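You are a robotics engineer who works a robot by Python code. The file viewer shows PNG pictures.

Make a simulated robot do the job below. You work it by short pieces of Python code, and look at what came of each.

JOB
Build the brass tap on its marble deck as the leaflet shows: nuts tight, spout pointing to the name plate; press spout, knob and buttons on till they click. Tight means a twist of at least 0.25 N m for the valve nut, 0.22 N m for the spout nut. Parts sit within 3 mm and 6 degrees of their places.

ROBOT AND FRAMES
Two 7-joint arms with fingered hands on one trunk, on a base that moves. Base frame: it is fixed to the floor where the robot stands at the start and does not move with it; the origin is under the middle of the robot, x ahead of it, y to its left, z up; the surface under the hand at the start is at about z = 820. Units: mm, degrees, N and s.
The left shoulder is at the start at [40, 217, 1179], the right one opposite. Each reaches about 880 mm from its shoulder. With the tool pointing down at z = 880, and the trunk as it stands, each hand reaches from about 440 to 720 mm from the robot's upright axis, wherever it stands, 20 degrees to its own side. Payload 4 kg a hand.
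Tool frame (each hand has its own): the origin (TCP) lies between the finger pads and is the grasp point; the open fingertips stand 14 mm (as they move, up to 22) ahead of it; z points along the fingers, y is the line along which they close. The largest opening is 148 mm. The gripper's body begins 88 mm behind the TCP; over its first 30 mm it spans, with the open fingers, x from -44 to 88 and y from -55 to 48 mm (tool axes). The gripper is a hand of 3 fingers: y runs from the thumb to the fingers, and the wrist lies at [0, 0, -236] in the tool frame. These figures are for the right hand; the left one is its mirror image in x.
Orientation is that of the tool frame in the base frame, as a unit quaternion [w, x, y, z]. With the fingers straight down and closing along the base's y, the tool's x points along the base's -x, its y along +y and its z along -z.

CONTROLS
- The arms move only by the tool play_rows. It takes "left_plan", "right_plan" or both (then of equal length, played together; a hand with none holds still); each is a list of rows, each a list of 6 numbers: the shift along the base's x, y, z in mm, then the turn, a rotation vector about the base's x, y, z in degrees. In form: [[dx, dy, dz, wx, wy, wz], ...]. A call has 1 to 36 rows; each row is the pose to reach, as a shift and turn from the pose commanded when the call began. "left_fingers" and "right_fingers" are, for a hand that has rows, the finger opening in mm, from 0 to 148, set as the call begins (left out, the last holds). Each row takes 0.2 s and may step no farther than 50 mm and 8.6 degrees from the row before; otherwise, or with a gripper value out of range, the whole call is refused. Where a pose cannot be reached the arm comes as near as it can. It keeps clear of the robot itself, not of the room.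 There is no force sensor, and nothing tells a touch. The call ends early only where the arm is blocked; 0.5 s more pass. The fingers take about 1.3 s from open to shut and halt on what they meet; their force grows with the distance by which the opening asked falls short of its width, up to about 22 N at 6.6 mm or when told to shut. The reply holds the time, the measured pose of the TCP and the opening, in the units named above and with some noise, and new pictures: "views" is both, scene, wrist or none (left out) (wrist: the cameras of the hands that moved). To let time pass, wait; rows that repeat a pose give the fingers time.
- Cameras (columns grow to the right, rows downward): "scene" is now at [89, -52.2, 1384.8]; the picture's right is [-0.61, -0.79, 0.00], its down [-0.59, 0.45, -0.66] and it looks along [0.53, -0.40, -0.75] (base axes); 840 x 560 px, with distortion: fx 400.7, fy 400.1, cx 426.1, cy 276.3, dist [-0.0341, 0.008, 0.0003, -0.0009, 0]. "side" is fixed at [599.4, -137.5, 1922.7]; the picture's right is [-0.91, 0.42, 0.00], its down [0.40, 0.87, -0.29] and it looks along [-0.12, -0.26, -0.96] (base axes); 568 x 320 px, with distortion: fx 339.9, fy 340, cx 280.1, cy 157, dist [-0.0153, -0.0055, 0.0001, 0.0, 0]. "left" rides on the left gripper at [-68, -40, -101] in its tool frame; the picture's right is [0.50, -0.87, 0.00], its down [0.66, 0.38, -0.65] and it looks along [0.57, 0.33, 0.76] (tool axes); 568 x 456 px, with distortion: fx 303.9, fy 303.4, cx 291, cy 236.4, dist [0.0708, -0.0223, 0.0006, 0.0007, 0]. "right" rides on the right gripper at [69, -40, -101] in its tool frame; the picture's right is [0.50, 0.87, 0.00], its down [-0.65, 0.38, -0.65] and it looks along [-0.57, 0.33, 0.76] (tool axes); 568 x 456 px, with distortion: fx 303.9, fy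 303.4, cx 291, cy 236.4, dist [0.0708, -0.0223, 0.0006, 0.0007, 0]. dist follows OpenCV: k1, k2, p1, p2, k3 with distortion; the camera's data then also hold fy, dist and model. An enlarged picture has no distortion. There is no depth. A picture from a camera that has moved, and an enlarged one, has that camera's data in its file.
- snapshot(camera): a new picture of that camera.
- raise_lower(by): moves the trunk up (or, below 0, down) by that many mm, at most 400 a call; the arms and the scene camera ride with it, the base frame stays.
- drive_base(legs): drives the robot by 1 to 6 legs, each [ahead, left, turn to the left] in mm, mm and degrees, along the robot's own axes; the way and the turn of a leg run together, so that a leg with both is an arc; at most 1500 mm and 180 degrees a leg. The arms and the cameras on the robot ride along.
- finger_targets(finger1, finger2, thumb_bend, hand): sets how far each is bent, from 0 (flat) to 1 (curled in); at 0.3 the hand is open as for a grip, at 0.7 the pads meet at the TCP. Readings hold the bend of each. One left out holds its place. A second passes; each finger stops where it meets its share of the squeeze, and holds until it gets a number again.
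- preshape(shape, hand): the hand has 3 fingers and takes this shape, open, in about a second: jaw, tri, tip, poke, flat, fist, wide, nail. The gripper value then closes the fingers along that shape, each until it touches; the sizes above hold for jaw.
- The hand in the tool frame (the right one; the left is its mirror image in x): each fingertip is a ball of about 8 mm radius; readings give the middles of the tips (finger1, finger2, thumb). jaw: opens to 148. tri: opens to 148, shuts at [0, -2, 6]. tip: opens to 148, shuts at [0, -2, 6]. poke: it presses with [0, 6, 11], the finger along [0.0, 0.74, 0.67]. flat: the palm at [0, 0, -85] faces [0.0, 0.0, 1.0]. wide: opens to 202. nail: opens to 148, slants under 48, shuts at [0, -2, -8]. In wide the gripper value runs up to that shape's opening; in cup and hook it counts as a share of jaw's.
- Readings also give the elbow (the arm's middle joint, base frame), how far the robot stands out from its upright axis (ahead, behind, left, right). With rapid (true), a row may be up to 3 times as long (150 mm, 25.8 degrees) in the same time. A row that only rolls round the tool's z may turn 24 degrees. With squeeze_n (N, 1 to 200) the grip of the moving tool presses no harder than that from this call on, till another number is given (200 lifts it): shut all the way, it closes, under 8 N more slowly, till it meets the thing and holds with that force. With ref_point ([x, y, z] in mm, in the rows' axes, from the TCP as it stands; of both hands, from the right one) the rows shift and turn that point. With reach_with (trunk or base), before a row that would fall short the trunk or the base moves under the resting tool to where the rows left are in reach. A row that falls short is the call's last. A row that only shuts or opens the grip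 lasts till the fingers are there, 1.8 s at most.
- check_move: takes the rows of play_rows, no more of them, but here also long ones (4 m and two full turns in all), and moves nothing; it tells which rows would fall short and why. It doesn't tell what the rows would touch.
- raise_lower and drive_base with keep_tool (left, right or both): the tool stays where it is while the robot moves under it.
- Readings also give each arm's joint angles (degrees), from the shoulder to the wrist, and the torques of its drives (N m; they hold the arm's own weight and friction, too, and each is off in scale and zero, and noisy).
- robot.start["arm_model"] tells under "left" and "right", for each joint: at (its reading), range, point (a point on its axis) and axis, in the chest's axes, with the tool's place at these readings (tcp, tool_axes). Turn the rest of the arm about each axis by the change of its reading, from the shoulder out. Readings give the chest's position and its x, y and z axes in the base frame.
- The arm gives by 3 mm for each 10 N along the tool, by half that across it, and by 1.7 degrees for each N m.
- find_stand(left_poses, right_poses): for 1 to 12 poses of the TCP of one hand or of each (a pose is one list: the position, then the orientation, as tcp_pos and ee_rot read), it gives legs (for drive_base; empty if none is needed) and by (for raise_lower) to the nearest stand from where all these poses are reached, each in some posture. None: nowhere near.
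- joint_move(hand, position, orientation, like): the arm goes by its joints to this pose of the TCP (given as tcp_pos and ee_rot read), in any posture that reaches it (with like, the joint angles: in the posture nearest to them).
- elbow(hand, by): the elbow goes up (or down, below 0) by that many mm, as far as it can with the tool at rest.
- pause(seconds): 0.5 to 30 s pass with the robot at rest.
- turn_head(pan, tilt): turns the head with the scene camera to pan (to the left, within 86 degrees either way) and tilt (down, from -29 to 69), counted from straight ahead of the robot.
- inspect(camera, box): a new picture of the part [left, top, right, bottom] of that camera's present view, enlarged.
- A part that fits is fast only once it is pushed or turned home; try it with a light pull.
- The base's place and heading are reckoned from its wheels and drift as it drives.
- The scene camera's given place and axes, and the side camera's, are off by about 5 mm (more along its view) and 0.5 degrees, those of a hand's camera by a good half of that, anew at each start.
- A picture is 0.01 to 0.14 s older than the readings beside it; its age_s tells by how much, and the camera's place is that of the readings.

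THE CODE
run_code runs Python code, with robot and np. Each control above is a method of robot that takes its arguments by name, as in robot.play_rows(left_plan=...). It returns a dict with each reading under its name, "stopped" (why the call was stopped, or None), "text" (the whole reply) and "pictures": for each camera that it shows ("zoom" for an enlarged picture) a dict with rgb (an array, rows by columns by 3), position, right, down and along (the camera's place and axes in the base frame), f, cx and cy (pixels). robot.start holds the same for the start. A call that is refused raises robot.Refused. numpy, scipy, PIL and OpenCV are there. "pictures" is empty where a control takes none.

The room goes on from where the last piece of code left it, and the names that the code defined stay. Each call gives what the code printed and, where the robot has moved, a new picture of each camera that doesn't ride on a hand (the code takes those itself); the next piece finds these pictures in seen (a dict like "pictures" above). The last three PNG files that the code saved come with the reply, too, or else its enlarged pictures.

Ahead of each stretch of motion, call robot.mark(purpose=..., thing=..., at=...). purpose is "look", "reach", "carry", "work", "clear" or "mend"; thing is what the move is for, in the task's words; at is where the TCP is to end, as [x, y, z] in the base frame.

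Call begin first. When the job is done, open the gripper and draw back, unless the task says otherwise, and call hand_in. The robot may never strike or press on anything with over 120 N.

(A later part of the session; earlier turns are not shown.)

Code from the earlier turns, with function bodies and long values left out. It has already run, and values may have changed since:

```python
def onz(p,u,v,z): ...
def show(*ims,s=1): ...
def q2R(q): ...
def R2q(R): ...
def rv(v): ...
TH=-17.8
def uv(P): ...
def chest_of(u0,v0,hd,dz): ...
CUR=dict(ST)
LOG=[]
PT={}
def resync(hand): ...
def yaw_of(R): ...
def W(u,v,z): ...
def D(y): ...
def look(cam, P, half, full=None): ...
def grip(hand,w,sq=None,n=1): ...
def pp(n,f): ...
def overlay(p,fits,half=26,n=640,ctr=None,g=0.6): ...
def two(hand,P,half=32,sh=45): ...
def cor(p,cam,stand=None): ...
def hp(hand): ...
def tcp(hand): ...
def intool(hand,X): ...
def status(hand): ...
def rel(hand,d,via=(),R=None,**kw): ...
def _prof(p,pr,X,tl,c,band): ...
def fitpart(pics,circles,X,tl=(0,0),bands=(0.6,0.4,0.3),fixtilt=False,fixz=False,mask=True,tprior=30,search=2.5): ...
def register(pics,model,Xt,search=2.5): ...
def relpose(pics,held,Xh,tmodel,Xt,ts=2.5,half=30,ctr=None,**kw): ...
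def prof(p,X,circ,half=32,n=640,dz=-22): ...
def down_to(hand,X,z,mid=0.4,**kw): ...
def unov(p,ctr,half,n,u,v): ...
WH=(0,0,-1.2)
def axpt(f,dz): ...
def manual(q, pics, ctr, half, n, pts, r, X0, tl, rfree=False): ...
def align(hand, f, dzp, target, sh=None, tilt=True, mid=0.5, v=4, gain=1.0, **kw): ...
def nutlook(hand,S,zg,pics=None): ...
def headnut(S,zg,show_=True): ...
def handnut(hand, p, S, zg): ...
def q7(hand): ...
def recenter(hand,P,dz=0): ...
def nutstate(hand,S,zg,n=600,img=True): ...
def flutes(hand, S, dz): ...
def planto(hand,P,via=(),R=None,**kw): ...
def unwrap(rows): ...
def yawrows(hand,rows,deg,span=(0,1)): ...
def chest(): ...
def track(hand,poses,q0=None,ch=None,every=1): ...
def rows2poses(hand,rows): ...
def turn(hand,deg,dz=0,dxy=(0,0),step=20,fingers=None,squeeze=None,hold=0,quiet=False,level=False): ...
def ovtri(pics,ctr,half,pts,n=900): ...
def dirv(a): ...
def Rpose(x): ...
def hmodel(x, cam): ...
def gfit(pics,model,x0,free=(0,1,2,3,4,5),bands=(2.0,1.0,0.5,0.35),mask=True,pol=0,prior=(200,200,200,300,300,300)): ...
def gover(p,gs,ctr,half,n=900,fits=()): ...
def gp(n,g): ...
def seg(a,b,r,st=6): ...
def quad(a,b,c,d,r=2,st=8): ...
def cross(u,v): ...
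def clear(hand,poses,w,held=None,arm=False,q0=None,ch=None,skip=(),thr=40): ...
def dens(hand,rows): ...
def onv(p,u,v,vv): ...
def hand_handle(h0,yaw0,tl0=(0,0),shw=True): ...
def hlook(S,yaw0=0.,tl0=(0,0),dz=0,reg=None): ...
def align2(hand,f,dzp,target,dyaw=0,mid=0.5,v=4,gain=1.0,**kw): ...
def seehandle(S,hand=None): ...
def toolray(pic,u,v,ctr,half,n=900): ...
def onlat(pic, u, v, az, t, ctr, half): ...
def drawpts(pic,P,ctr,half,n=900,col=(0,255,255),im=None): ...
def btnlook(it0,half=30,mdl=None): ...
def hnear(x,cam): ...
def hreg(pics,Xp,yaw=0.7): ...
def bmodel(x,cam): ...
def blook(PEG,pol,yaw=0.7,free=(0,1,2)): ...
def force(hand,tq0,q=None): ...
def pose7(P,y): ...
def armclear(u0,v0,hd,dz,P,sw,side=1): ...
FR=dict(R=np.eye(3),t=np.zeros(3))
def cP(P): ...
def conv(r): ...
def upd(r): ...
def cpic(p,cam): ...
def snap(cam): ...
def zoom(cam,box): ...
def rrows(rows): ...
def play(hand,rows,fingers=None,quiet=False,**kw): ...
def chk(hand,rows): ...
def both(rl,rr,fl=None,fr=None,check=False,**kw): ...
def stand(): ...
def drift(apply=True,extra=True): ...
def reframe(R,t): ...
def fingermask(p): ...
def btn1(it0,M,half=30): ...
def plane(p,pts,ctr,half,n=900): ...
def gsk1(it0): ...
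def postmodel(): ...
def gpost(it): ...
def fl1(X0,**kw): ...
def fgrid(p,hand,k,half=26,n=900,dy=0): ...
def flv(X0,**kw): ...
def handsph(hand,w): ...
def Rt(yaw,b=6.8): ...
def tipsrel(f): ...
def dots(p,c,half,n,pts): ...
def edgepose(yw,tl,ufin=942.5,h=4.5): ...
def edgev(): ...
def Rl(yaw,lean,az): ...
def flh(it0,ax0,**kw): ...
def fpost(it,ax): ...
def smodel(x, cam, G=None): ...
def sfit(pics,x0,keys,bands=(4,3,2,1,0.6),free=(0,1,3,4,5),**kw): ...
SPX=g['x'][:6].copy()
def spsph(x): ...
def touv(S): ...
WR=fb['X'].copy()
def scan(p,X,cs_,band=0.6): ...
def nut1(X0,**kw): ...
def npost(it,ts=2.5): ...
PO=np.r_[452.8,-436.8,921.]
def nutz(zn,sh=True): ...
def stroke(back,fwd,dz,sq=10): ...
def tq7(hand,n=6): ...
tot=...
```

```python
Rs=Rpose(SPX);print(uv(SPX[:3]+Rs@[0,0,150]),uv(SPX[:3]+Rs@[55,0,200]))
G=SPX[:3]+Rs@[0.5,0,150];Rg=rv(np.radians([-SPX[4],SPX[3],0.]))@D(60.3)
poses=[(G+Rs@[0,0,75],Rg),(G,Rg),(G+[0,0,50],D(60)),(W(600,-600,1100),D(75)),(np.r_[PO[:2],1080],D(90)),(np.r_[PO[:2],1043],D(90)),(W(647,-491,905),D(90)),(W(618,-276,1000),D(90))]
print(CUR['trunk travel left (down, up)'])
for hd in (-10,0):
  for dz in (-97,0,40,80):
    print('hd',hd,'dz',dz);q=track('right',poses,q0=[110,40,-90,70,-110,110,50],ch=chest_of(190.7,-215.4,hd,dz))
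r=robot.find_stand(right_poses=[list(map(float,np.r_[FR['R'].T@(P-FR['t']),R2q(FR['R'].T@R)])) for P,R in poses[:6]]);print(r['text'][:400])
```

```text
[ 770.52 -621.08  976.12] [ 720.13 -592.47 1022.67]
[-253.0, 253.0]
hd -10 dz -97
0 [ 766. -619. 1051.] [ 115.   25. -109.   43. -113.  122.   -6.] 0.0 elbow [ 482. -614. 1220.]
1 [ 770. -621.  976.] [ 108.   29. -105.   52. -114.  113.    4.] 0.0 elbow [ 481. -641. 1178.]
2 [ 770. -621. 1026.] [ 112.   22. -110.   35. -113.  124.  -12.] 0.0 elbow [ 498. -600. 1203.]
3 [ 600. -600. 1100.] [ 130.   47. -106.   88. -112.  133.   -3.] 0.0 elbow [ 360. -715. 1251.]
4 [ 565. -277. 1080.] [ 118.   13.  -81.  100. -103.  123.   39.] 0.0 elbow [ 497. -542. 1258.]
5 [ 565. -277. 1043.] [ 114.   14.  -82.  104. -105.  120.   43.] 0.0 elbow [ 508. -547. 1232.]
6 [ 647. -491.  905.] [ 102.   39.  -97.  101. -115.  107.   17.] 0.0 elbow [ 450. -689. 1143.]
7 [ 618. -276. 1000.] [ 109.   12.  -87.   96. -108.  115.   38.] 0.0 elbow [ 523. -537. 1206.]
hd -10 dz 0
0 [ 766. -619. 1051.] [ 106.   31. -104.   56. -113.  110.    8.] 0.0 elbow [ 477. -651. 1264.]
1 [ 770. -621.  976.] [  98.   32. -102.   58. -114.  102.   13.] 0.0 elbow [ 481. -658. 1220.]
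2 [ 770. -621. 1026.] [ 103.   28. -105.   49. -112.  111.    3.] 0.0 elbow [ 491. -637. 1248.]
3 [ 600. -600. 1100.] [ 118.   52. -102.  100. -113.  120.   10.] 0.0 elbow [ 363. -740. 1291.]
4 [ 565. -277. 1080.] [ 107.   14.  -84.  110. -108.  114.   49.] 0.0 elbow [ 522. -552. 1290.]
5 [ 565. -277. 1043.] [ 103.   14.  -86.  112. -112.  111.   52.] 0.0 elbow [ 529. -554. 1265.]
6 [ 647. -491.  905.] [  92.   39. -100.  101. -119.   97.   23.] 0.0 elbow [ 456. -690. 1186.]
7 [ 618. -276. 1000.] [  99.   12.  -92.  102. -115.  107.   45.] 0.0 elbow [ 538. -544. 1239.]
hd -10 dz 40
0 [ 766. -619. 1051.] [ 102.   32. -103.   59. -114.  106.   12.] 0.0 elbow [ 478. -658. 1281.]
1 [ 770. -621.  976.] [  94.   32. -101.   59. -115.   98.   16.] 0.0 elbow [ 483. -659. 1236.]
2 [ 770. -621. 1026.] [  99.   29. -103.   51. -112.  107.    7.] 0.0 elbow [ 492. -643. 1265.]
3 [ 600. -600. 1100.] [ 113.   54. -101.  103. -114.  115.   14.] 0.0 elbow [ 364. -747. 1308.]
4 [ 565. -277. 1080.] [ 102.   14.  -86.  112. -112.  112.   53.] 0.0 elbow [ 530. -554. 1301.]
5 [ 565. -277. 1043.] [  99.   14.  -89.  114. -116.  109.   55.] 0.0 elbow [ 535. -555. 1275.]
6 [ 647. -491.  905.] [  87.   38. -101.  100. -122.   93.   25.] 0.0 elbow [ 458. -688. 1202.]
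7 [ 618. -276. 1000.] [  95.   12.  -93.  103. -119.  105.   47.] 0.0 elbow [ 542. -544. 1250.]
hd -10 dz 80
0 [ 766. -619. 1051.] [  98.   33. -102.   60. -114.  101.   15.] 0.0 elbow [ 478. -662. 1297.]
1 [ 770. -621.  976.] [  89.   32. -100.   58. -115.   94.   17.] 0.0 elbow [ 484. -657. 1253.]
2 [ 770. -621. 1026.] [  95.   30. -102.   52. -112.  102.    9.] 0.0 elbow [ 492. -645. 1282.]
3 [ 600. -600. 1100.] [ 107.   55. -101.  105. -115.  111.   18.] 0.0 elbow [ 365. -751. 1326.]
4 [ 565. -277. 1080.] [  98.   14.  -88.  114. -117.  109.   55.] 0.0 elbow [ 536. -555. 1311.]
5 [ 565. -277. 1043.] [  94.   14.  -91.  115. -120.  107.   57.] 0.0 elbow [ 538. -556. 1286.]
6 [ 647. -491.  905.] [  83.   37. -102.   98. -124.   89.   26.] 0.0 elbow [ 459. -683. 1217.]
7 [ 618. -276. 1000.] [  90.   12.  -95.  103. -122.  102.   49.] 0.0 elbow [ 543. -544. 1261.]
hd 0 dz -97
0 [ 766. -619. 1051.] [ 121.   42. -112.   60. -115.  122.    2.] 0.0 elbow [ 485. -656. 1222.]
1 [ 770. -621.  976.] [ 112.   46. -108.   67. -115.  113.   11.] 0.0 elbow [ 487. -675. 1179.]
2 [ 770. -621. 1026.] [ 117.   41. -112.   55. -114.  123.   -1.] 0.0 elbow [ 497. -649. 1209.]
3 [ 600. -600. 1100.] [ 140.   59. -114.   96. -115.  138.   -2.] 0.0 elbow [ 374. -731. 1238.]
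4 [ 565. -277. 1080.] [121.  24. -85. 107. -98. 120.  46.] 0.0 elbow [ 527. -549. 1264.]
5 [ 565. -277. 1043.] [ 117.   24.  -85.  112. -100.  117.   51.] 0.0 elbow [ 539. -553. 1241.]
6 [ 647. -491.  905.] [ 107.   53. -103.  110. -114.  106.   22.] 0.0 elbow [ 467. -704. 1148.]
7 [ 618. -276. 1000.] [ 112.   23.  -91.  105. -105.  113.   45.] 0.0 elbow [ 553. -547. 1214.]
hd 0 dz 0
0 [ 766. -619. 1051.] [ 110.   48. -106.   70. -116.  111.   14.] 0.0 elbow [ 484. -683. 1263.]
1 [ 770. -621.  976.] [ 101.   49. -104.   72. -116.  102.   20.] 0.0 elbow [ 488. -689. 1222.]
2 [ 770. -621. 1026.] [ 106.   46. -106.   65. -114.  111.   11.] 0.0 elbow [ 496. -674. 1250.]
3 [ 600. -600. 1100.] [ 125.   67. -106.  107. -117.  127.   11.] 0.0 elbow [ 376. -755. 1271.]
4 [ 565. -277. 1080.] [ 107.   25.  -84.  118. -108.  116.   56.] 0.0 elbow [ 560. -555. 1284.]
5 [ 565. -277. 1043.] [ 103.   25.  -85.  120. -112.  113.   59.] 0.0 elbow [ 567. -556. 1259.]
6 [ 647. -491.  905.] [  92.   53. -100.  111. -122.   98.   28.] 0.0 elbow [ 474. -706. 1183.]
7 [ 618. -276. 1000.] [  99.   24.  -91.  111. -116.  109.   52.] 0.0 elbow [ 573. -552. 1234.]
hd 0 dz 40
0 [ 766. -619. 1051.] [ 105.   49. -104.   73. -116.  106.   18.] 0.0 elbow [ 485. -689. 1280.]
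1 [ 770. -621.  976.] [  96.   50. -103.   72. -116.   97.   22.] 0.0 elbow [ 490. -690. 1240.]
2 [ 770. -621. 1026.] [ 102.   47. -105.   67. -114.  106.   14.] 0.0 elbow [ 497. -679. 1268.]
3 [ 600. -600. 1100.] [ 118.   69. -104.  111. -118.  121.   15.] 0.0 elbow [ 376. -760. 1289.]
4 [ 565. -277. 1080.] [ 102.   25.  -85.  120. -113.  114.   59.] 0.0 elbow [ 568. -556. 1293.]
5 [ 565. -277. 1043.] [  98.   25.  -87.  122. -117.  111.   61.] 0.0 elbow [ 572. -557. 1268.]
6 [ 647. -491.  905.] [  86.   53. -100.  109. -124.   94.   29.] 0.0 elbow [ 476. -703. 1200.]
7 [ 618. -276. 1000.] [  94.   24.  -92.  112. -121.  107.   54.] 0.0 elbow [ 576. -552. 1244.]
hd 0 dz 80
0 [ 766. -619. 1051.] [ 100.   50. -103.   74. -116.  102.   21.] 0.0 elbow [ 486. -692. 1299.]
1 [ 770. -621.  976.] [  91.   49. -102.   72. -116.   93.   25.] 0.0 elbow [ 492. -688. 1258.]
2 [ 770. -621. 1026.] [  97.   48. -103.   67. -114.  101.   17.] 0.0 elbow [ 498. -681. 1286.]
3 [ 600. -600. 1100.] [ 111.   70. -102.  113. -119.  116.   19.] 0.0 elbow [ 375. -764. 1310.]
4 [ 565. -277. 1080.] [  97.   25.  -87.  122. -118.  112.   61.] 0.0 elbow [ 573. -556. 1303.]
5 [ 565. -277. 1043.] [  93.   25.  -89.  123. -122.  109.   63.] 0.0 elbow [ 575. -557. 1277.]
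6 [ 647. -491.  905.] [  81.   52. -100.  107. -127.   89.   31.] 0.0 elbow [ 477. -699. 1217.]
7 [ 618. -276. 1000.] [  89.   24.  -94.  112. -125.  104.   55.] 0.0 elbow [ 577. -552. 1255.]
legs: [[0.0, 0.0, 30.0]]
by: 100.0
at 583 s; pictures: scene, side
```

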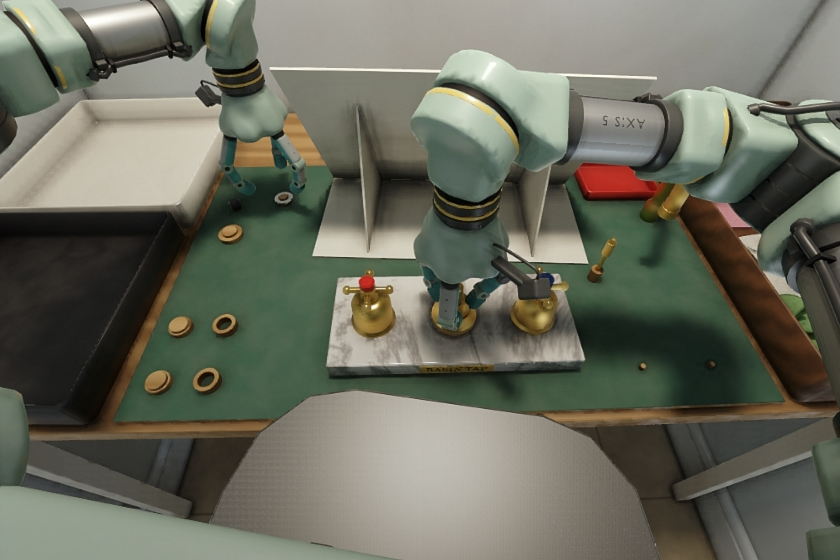

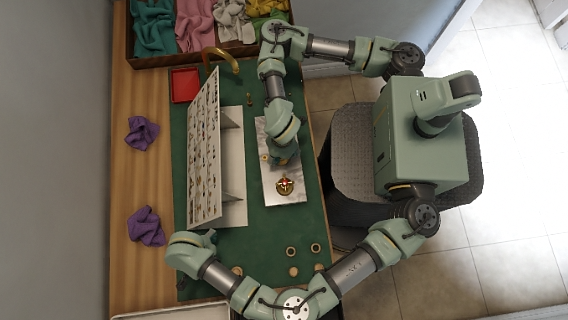

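```python
robot.mark(purpose='clear',thing='spout nut',at=[453.5,-435,995])
grip('right',46,n=3)
z=nutz(891.2,False)
upd(robot.raise_lower(by=100,keep_tool='left'));resync('left');resync('right');status('left');status('right');stand()
R_,t_=drift(extra=False);print(R_,t_)
```

```text
t=585.0 right p=[ 452.91 -434.36  894.11] lag=[-0.28 -0.19 -0.34] yaw'=10.0 tilt=[ 0.15 -0.3 ] w=46.4 q=[  92.   13.  -82.  115. -126.  120.  132.] elbow_uv=[ 537. -553. 1098.]
   tips=[[27.2, 15.3, 4.4], [-26.8, 15.1, 5.8], [-0.1, -30.0, 5.6]] tq=[23.26, 0.77, 5.31, -0.47, -0.08, -0.07, 0.0]
post intool [ -1.24  -0.83 -27.39] nut top 891.33 flange top 878.04 [0.06, 0.1, 0.01] tq7 0.0
t=587.2 left p=[ 781.48 -255.56  884.86] lag=[0. 0. 0.] yaw'=90.0 tilt=[ 0.09 -0.17] w=66.2 q=[  92.   41. -106.   73. -112.   91.   14.] elbow_uv=[ 595.  153. 1185.]
   tips=[[-34.7, 20.7, 5.8], [35.1, 20.6, 6.0], [-0.6, -40.9, 5.5]] tq=[19.85, -0.25, 6.07, -0.05, -0.06, -0.19, 0.07]
t=587.2 right p=[ 453.48 -433.21  993.23] lag=[0. 0. 0.] yaw'=9.8 tilt=[ 0.04 -0.35] w=46.4 q=[  91.   13.  -81.  115. -127.  121.  131.] elbow_uv=[ 541. -549. 1194.]
   tips=[[27.2, 15.3, 4.4], [-26.8, 15.1, 5.8], [-0.1, -30.0, 5.6]] tq=[24.59, -0.4, 5.62, -0.84, 0.06, 0.06, -0.06]
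stand [ 190.7 -215.4] -10.1 chest z 1179 L [825.  -2. 884.] R [ 565. -275.  993.]
[0.48 0.67 0.  ] 0.14
[ 2.18 -0.75  0.  ] 0.09
turn -0.57 res [[0.1, 0.4], [-0.1, -0.4]]
[[ 1.    0.01  0.  ]
 [-0.01  1.   -0.  ]
 [-0.    0.    1.  ]] [3.05 4.59 0.  ]
at 587 s; pictures: scene, side, p0287.png
```

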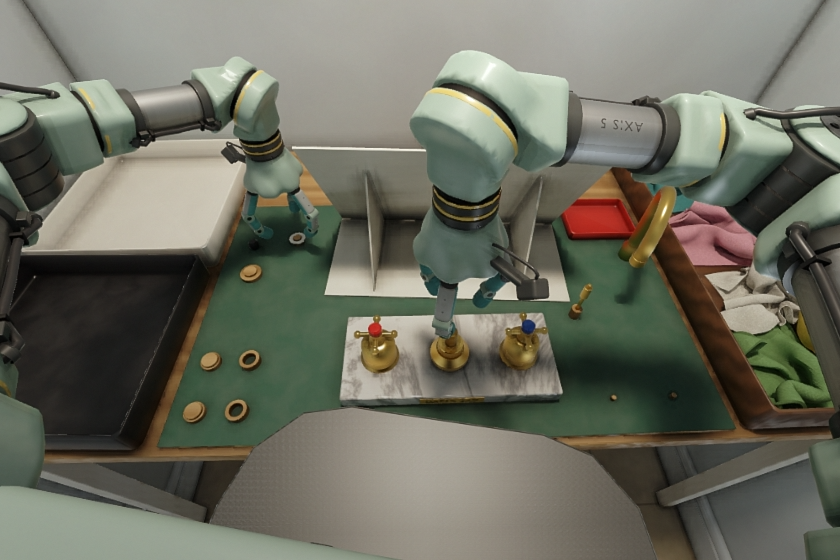

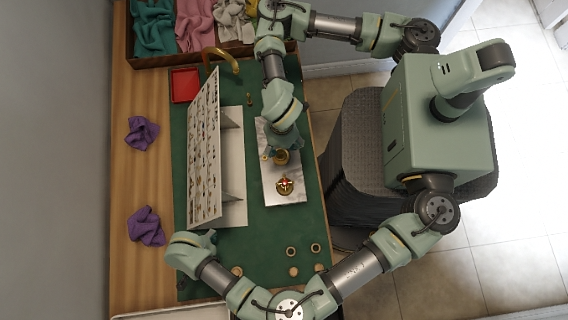

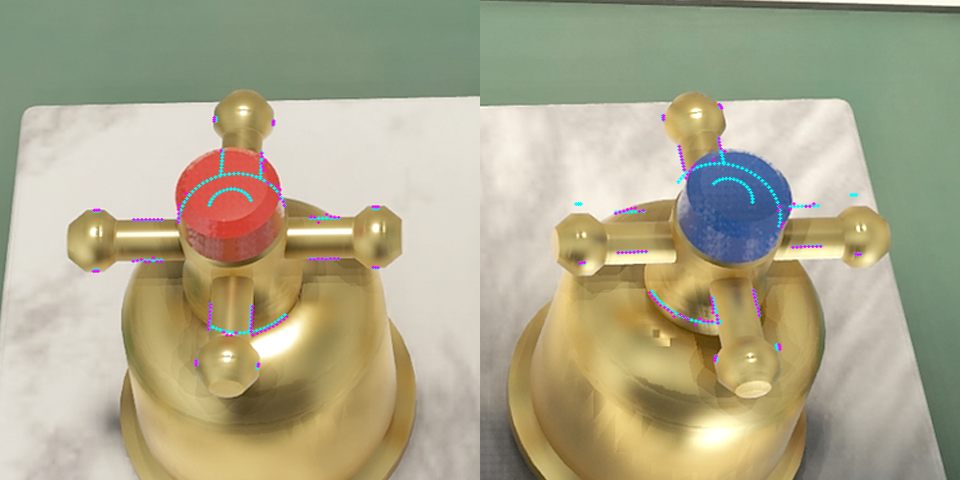

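```python
pics,raw=two('left',WR-[0,0,3],half=36,sh=40)
WM=[(15,0,'all',WH)]
f=fitpart([pics[0]],WM,WR,fixtilt=True,fixz=True,search=4);pp('hand',f)
f2=fitpart([pics[1]],WM,WR,fixtilt=True,fixz=True,search=4);pp('scene',f2)
f3=fitpart([pics[0]],WM,f['X'],fixtilt=True,search=2);pp('hand z',f3)
f4=fitpart(pics,WM,f['X'],fixtilt=True,search=3);pp('both',f4)
show(np.hstack([overlay(pics[0],[f],half=26,n=900),overlay(pics[1],[f2],half=30,n=900)]))
rr=planto('right',G+Rs@[0,0,80],via=[W(585,-450,1050),W(680,-615,1075)],R=Rg,v=36,w=6,blend=60,rspan=(0,0.7))
ps_=rows2poses('right',rr);track('right',ps_,every=3);clear('right',ps_,46,arm=True);chk('right',rr)
r2=np.r_[rr,rr[-1:]+np.c_[np.outer([0.25,.5,.75,1],-Rs@[0,0,80]),np.zeros((4,3))]];chk('right',r2)
```

```text
hand X [ 783.4 -256.8  839. ] uv [824.4   -5.02] tilt [0. 0.] mad 0.045 [(0, 0, 81, -0.03)]
scene X [ 782.46 -256.34  839.  ] uv [823.36  -4.88] tilt [0. 0.] mad 0.027 [(0, 0, 71, 0.01)]
hand z X [ 784.24 -256.03  840.55] uv [824.96  -4.03] tilt [0. 0.] mad 0.089 [(0, 0, 83, 0.01)]
both X [ 783.16 -256.99  838.49] uv [824.23  -5.28] tilt [0. 0.] mad 0.044 [(0, 0, 82, -0.0), (1, 0, 52, -0.02)]
0 [ 567. -288.  997.] [  92.   15.  -82.  115. -126.  120.  127.] 0.0 elbow [ 535. -562. 1196.]
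3 [ 577. -382. 1028.] [  98.   30.  -84.  117. -120.  119.  101.] 0.0 elbow [ 489. -642. 1231.]
6 [ 604. -480. 1054.] [ 105.   42.  -90.  111. -118.  117.   66.] 0.0 elbow [ 433. -699. 1257.]
9 [ 655. -572. 1068.] [ 110.   46.  -98.   95. -117.  115.   30.] 0.0 elbow [ 409. -715. 1271.]
12 [ 737. -618. 1062.] [ 107.   37. -101.   67. -116.  113.   12.] 0.0 elbow [ 453. -675. 1268.]
14 [ 766. -619. 1056.] [ 106.   31. -102.   55. -116.  112.    6.] 0.0 elbow [ 478. -648. 1263.]
{'spout': (21.7, 12, [737, -582, 1052])}
15 every row is in reach
19 every row is in reach
at 587 s; pictures: scene, side, p0288.png
```

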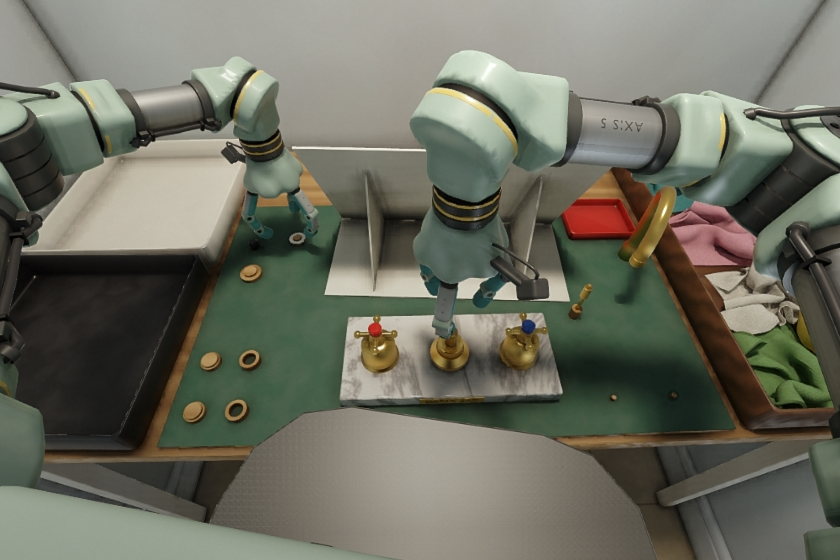

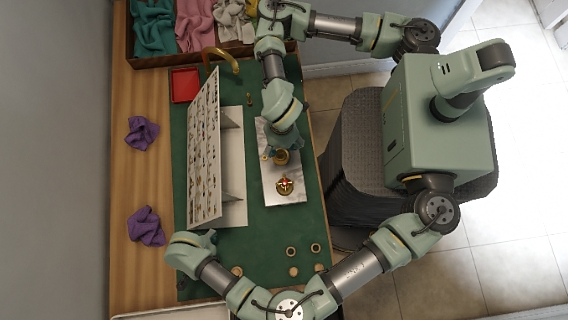

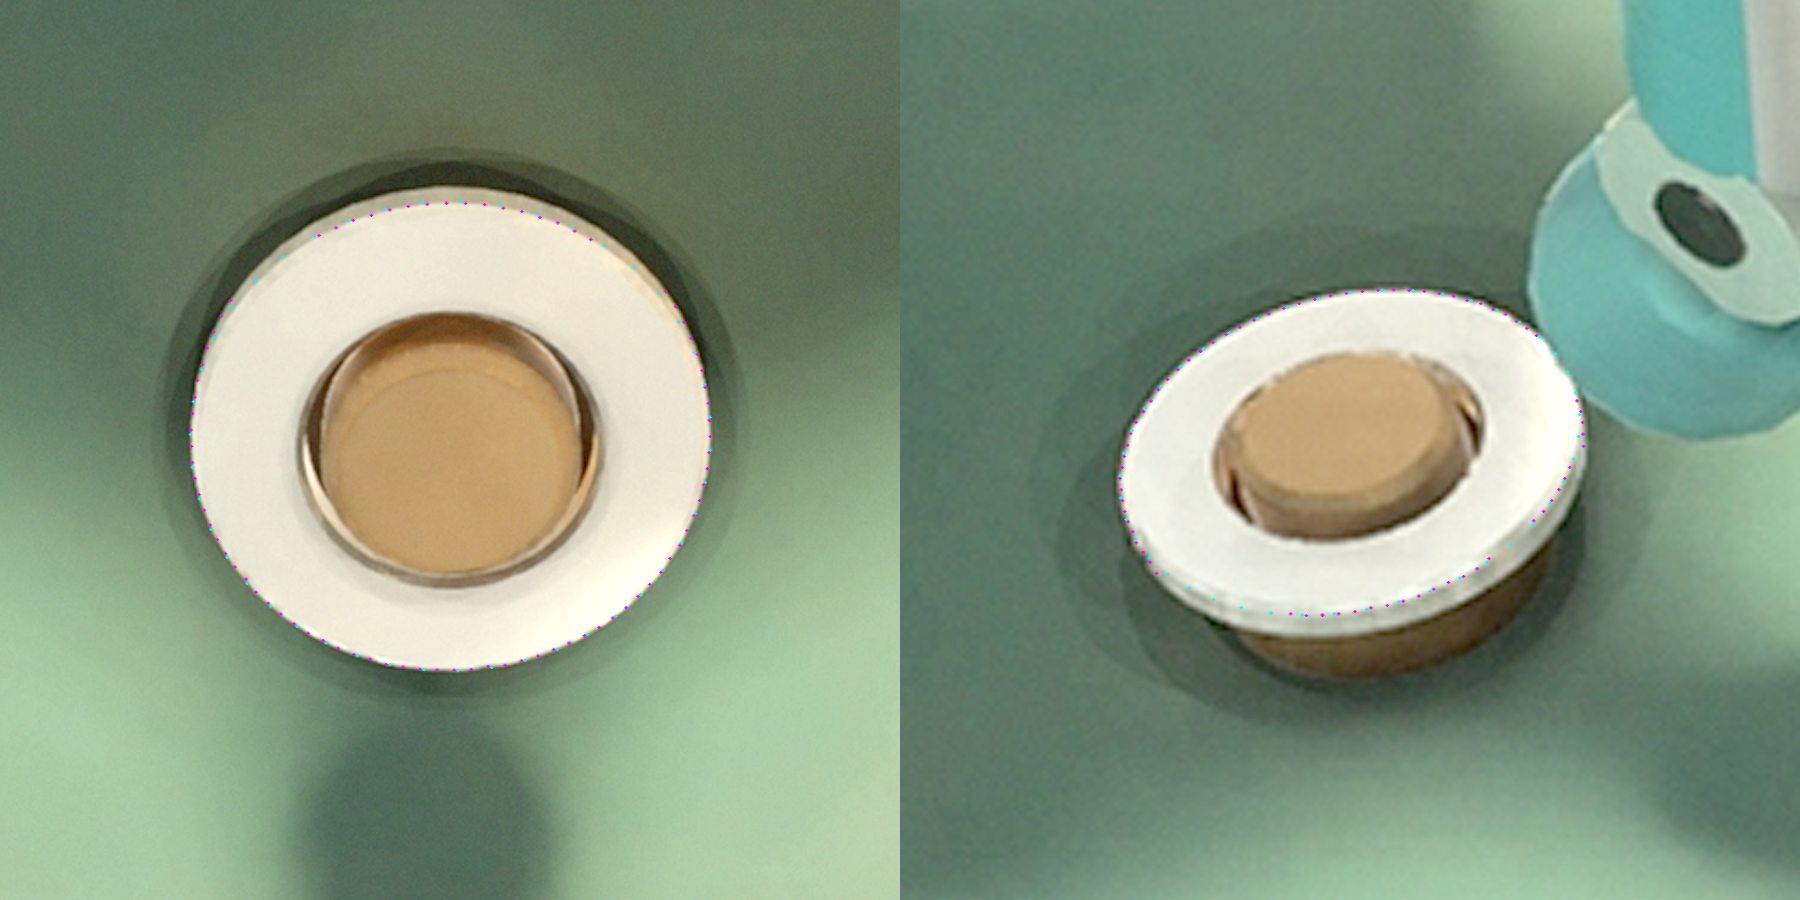

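```python
for c in LOG:
    p=np.array(c['left_tcp_pos'])
    for n in ('ringA','ringB','gasket'):
        if np.linalg.norm(p[:2]-PT[n][:2])<8 and p[2]<860 and c['time']<420: print(n,c['time'],p.round(1),c['left_shape'],c['left_width'],c['left_fingertips'])
clear('left',[hp('left')],148,thr=60)
clear('left',[(hp('left')[0],hp('left')[1])],100,thr=60)
ff=dict(f4);ff['circles']=[(15,0),(15,-2),(12,-12.3),(8.5,0)]
show(np.hstack([overlay(pics[0],[ff],half=22,n=900),overlay(pics[1],[ff],half=22,n=900)]))
```

```text
ringB 9.9 [496.1 -71.5 849.6] jaw 44.6 [[-26.7, 15.4, 7.2], [26.8, 17.2, 5.4], [-0.1, -31.0, 5.8]]
ringB 11.7 [496.3 -70.5 845.6] jaw 38.5 [[-23.4, 13.1, 6.1], [24.4, 13.9, 5.6], [0.7, -26.8, 5.6]]
ringB 13.0 [496.2 -70.5 845.6] jaw 28.1 [[-17.6, 9.3, 6.1], [19.1, 10.6, 5.0], [0.7, -21.6, 6.0]]
ringA 26.1 [569.3 -91.9 845.2] jaw 36.8 [[-23.4, 14.6, 6.0], [23.0, 14.6, 5.5], [-0.2, -27.2, 6.1]]
ringA 27.0 [572.  -96.6 845.7] jaw 36.8 [[-23.4, 14.6, 6.0], [23.0, 14.6, 5.5], [-0.2, -27.2, 6.1]]
ringA 28.0 [571.7 -96.8 845.2] jaw 26.4 [[-19.2, 11.3, 6.4], [19.5, 10.3, 5.3], [0.1, -20.4, 7.0]]
gasket 372.5 [ 729.5 -168.7  848.5] jaw 69.8 [[-33.3, 18.7, 5.7], [33.0, 18.9, 4.4], [0.0, -46.3, 6.2]]
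gasket 373.2 [ 731.8 -169.4  845.3] jaw 69.7 [[-36.9, 21.1, 5.8], [36.6, 20.6, 5.4], [-0.1, -43.2, 6.4]]
gasket 374.8 [ 731.  -168.9  845.4] jaw 47.7 [[-26.9, 14.3, 5.9], [27.6, 16.3, 6.3], [0.1, -31.1, 6.5]]
{'leaflet': (14.9, 0, [791, -58, 960]), 'blacktray': (58.2, 0, [771, 84, 896]), 'gusset': (48.4, 0, [766, -102, 926]), 'knob': (32.5, 0, [779, 71, 875])}
{'leaflet': (17.8, 0, [791, -58, 951]), 'white': (47.5, 0, [885, -5, 876]), 'knob': (32.1, 0, [791, 50, 875])}
at 587 s; pictures: p0289.png
```

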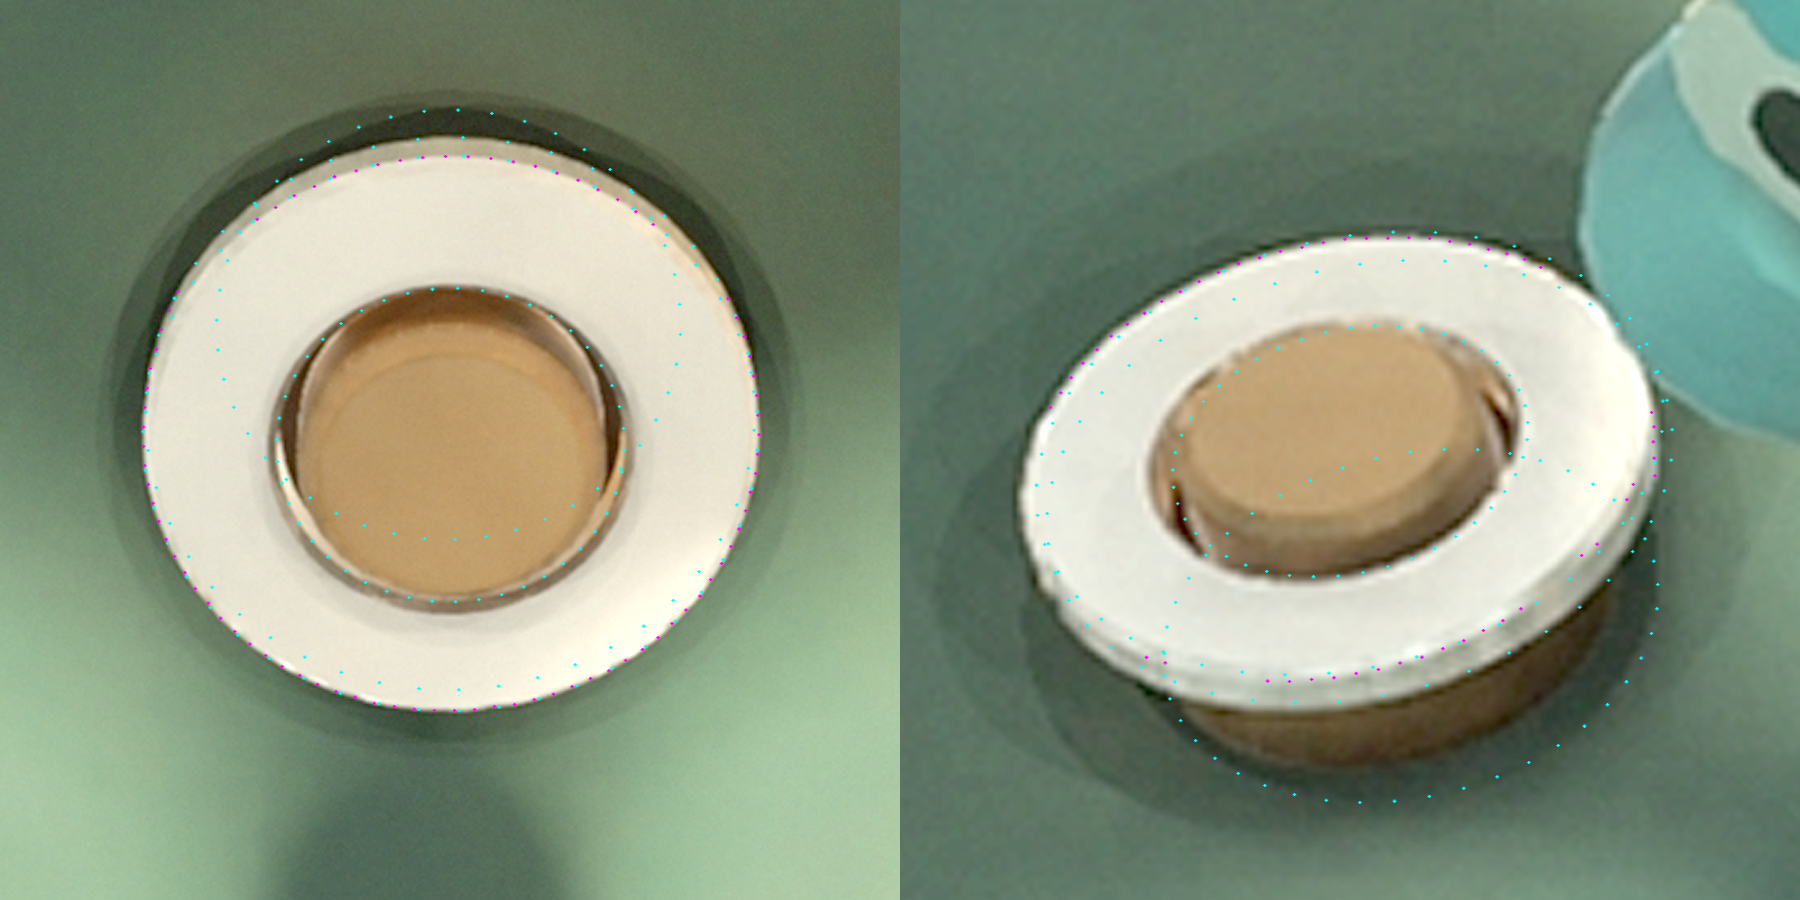

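```python
WR=np.array([783.3,-256.9,838.6])
robot.mark(purpose='reach',thing='white ring (right hand on to the spout)',at=[783.3,-256.9,829])
upd(robot.preshape(shape='nail',hand='left'))
p=tcp('left');d=np.r_[WR[:2],829.6]-p
n=15;t=np.array([0,0.02,0.07,0.15,0.25,0.36,0.47,0.58,0.68,0.77,0.85,0.91,0.96,0.99,1.0])
rl=np.c_[np.outer(np.minimum(1,t*2.5),d[:2]),t*d[2],np.zeros((n,3))]
both(rl,rr,fl=40,fr=50)
def wr1(X0,**kw):
    a=cor(look('left',X0,36),'left');f=fitpart([a],WM+[(8.85,0,(180,100),0)],X0,**kw);pp('hand',f);it=intool('left',f['X']);print('intool',it);return it,f,a
it,f,a=wr1(WR,fixtilt=True,fixz=True,search=3)
b=cor(look('scene',WR,45),'scene')
show(np.hstack([overlay(a,[f],half=34,n=900),overlay(b,[],ctr=WR,half=42,n=900)]))
```

```text
t=592.4 left p=[ 783.56 -255.93  829.53] lag=[-2.3  -0.78  1.56] yaw'=90.0 tilt=[ 0.18 -0.02] w=39.9 q=[  86.   39. -105.   70. -112.   86.   15.] elbow_uv=[ 597.  144. 1151.]
   tips=[[-23.7, 13.9, -7.9], [24.4, 14.1, -8.3], [-0.2, -28.3, -7.4]] tq=[18.72, -0.18, 5.64, -0.27, 0.04, -0.25, 0.04]
t=592.4 right p=[ 537.57 -824.54 1056.86] lag=[-0.96 -0.74  0.73] yaw'=59.9 tilt=[ 2.18 -2.47] w=50.6 q=[ 107.   32. -103.   57. -115.  112.    8.] elbow_uv=[ 472. -652. 1266.]
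   tips=[[28.2, 15.6, 6.0], [-28.7, 16.0, 5.7], [0.6, -33.4, 5.6]] tq=[29.41, -2.58, 4.58, -1.75, -0.06, -0.08, -0.08]
hand X [ 784.31 -254.38  838.6 ] uv [824.52  -2.45] tilt [0. 0.] mad 0.108 [(0, 0, 87, -0.15), (0, 1, 44, 0.09)]
intool [-1.71 -0.27 -9.07]
at 592 s; pictures: scene, side, p0290.png
```

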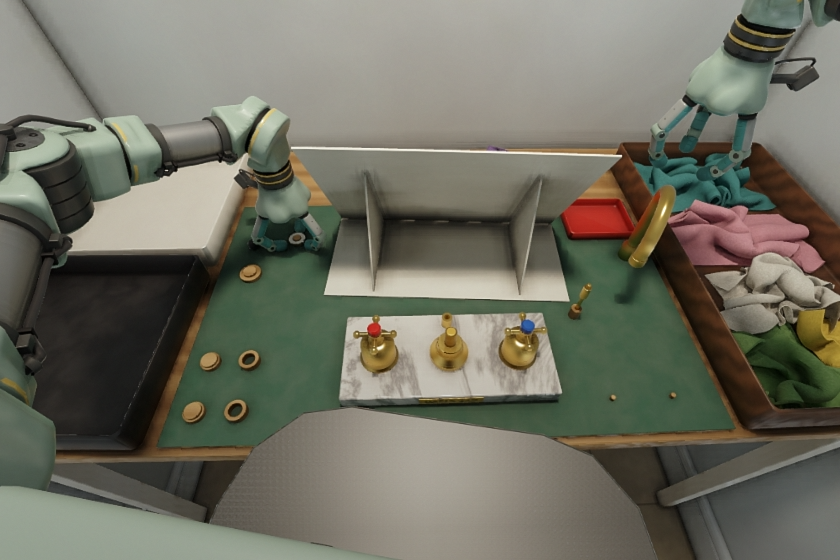

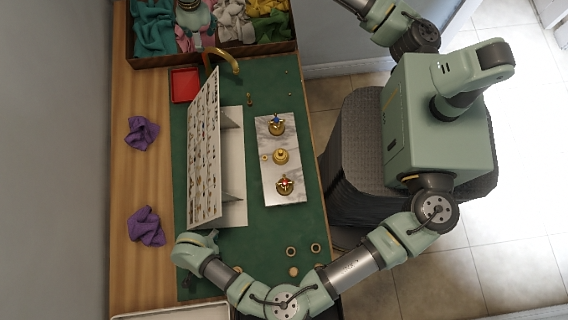

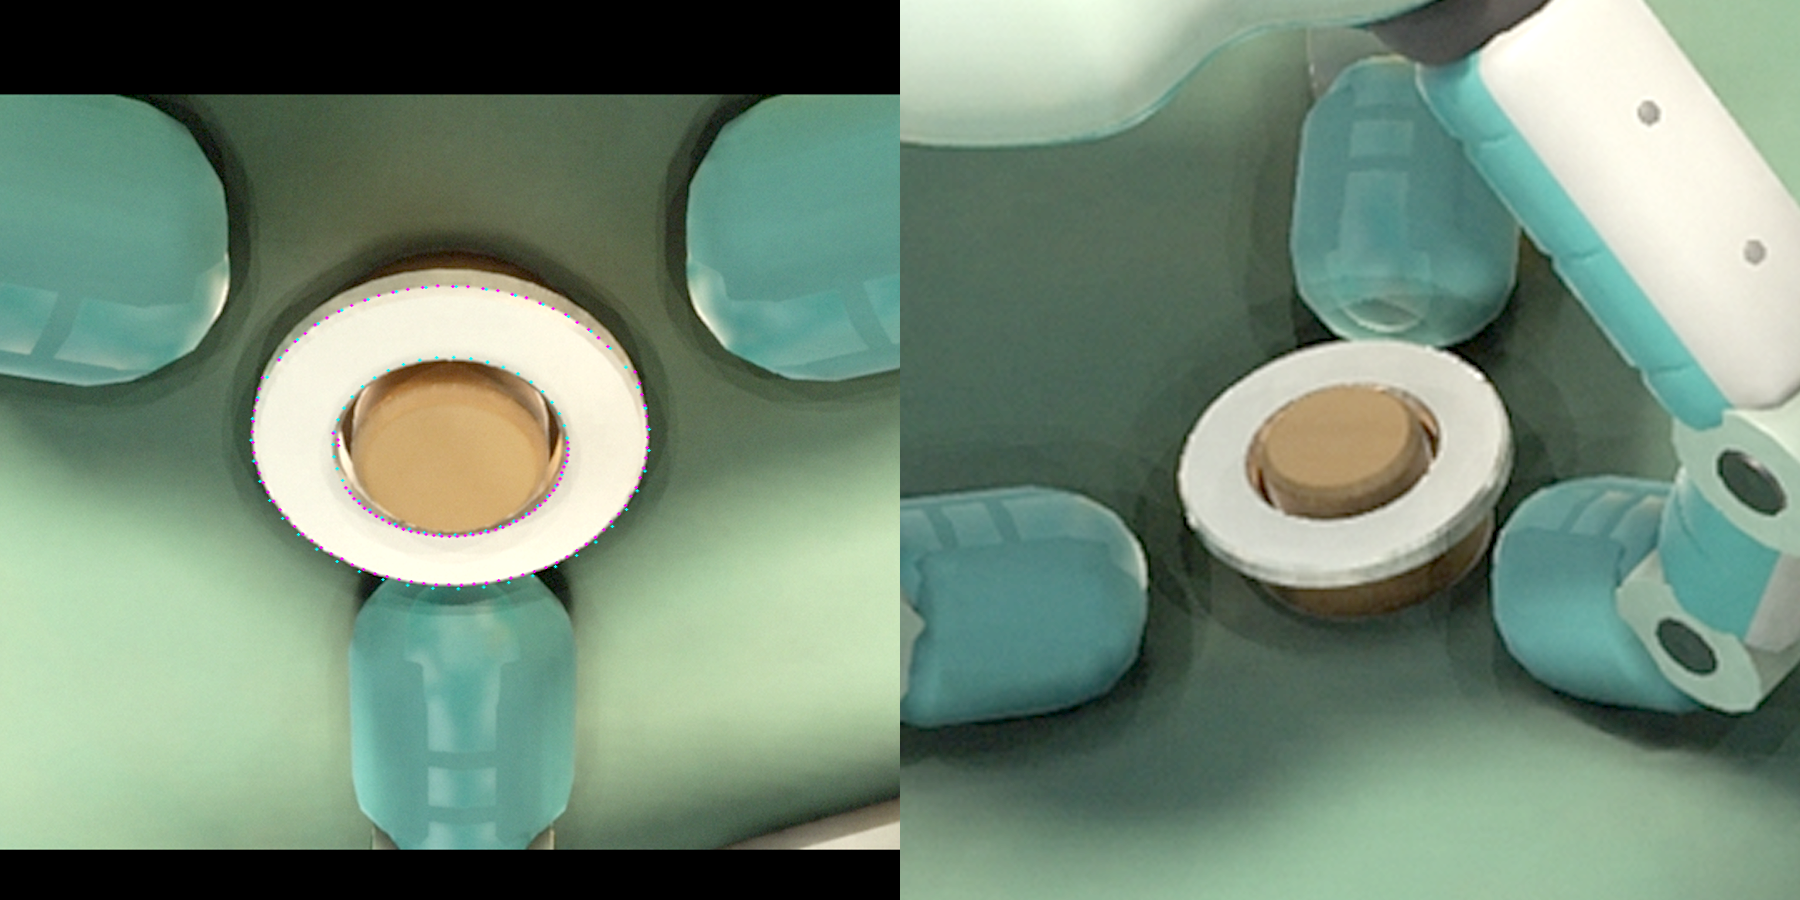

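```python
grip('left',14,sq=6,n=3)
it0,f,a=wr1(f['X'],search=2)
robot.mark(purpose='carry',thing='white ring',at=[float(PO[0]),float(PO[1]),918])
rel('left',[0,0,20],v=5)
p,R=hp('left');it,f,a2=wr1(p+R@it0,search=2)
b=cor(look('scene',f['X'],45),'scene')
show(np.hstack([overlay(a2,[f],half=34,n=900),overlay(b,[],ctr=f['X'],half=42,n=900)]))
```

```text
t=593.6 left p=[ 783.53 -256.66  829.93] lag=[-2.   -1.48  0.06] yaw'=89.9 tilt=[ 0.13 -0.18] w=24.4 q=[  86.   39. -105.   70. -112.   85.   16.] elbow_uv=[ 597.  144. 1151.]
   tips=[[-15.9, 9.3, -10.2], [15.9, 9.0, -9.5], [-0.6, -18.6, -10.2]] tq=[20.16, 0.65, 5.99, -0.54, -0.17, -0.42, 0.07]
hand X [ 787.25 -254.42  840.8 ] uv [827.34  -1.58] tilt [0.15 2.56] mad 0.079 [(0, 0, 35, 0.02), (0, 1, 25, -0.05)]
intool [ -3.25  -2.89 -10.87]
t=595.5 left p=[ 783.06 -256.78  849.72] lag=[-2.6  -1.58 -0.14] yaw'=89.9 tilt=[ 0.13 -0.06] w=12.7 q=[  88.   40. -105.   71. -112.   88.   15.] elbow_uv=[ 595.  147. 1164.]
   tips=[[-12.3, 7.0, -8.3], [12.3, 7.9, -7.9], [0.0, -15.0, -8.8]] tq=[19.86, -0.44, 5.59, -0.52, -0.06, -0.24, 0.04]
hand X [ 789.9  -253.22  858.09] uv [829.5    0.37] tilt [ 2.05 -0.97] mad 0.107 [(0, 0, 10, 0.04), (0, 1, 23, -0.01)]
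intool [-5.49 -5.44 -8.35]
at 596 s; pictures: scene, side, p0291.png
```

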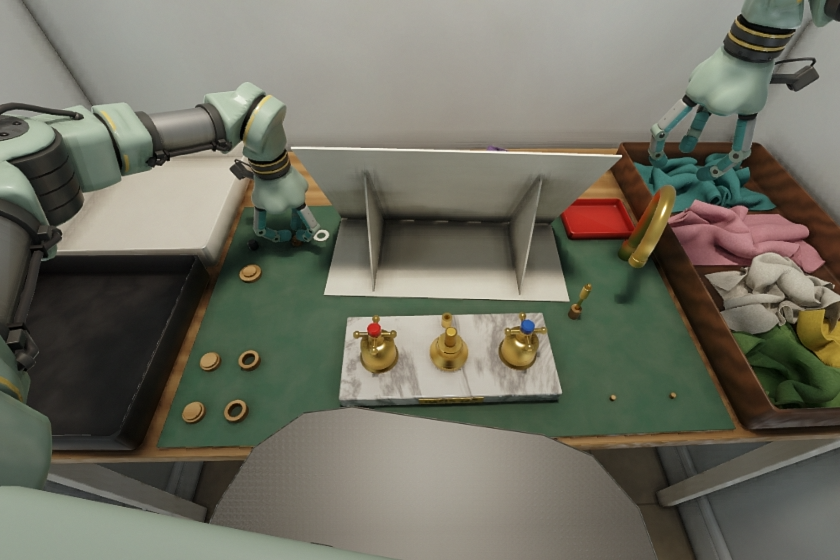

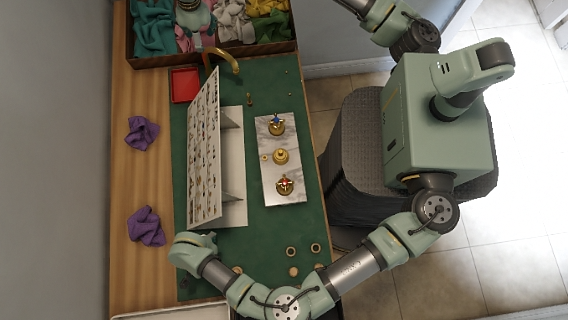

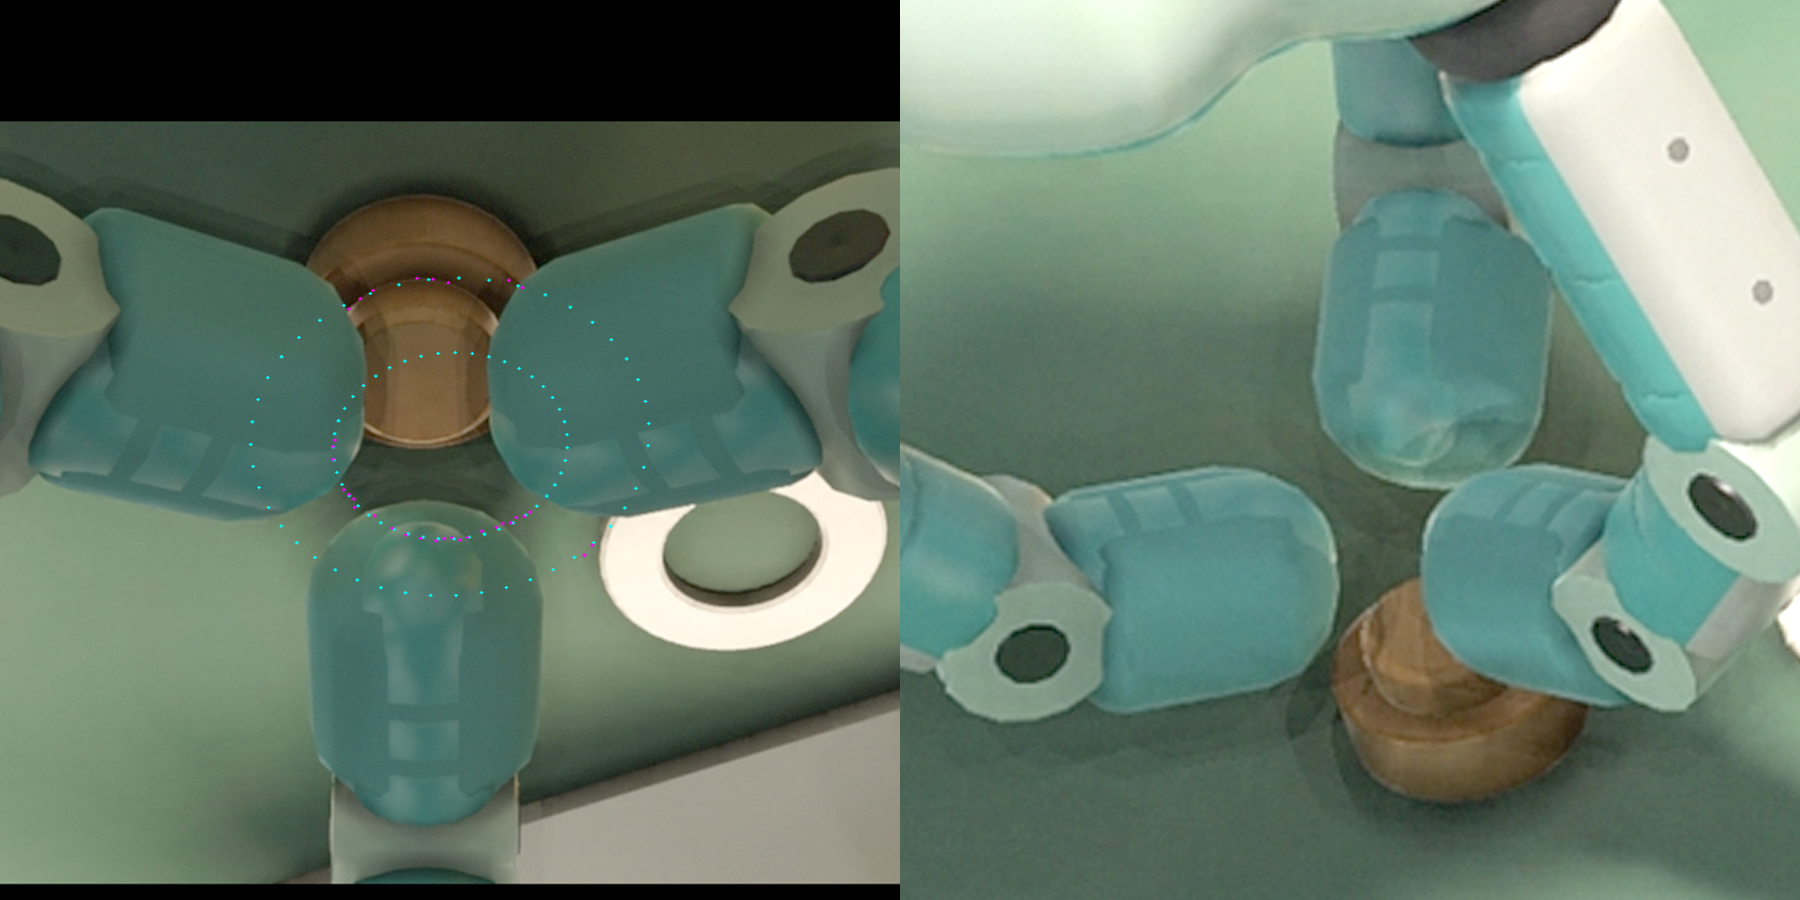

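```python
s=cor(snap('scene'),'scene');X0=onz(s,321,235.5,828.6);print(uv(X0))
pa=cor(look('scene',X0,60),'scene');pb=cor(look('left',X0,60),'left');pc=cor(look('side',X0,70),'side')
fa=fitpart([pa],WM,X0,fixtilt=True,fixz=True,search=4);pp('scene',fa)
fb=fitpart([pb],WM,fa['X'],fixtilt=True,fixz=True,search=4);pp('hand',fb)
show(overlay(a,[],ctr=WR,half=34,n=900))
show(np.hstack([overlay(pa,[fa],half=58,n=900),overlay(pb,[fb],half=58,n=900)]))
```

```text
[839.69 -46.37 828.6 ]
scene X [ 785.76 -301.16  828.6 ] uv [840.21 -46.54] tilt [0. 0.] mad 0.028 [(0, 0, 71, 0.02)]
hand X [ 783.26 -301.81  828.6 ] uv [838.03 -47.92] tilt [0. 0.] mad 0.033 [(0, 0, 58, 0.02)]
at 596 s; pictures: p0292.png, p0293.png
```

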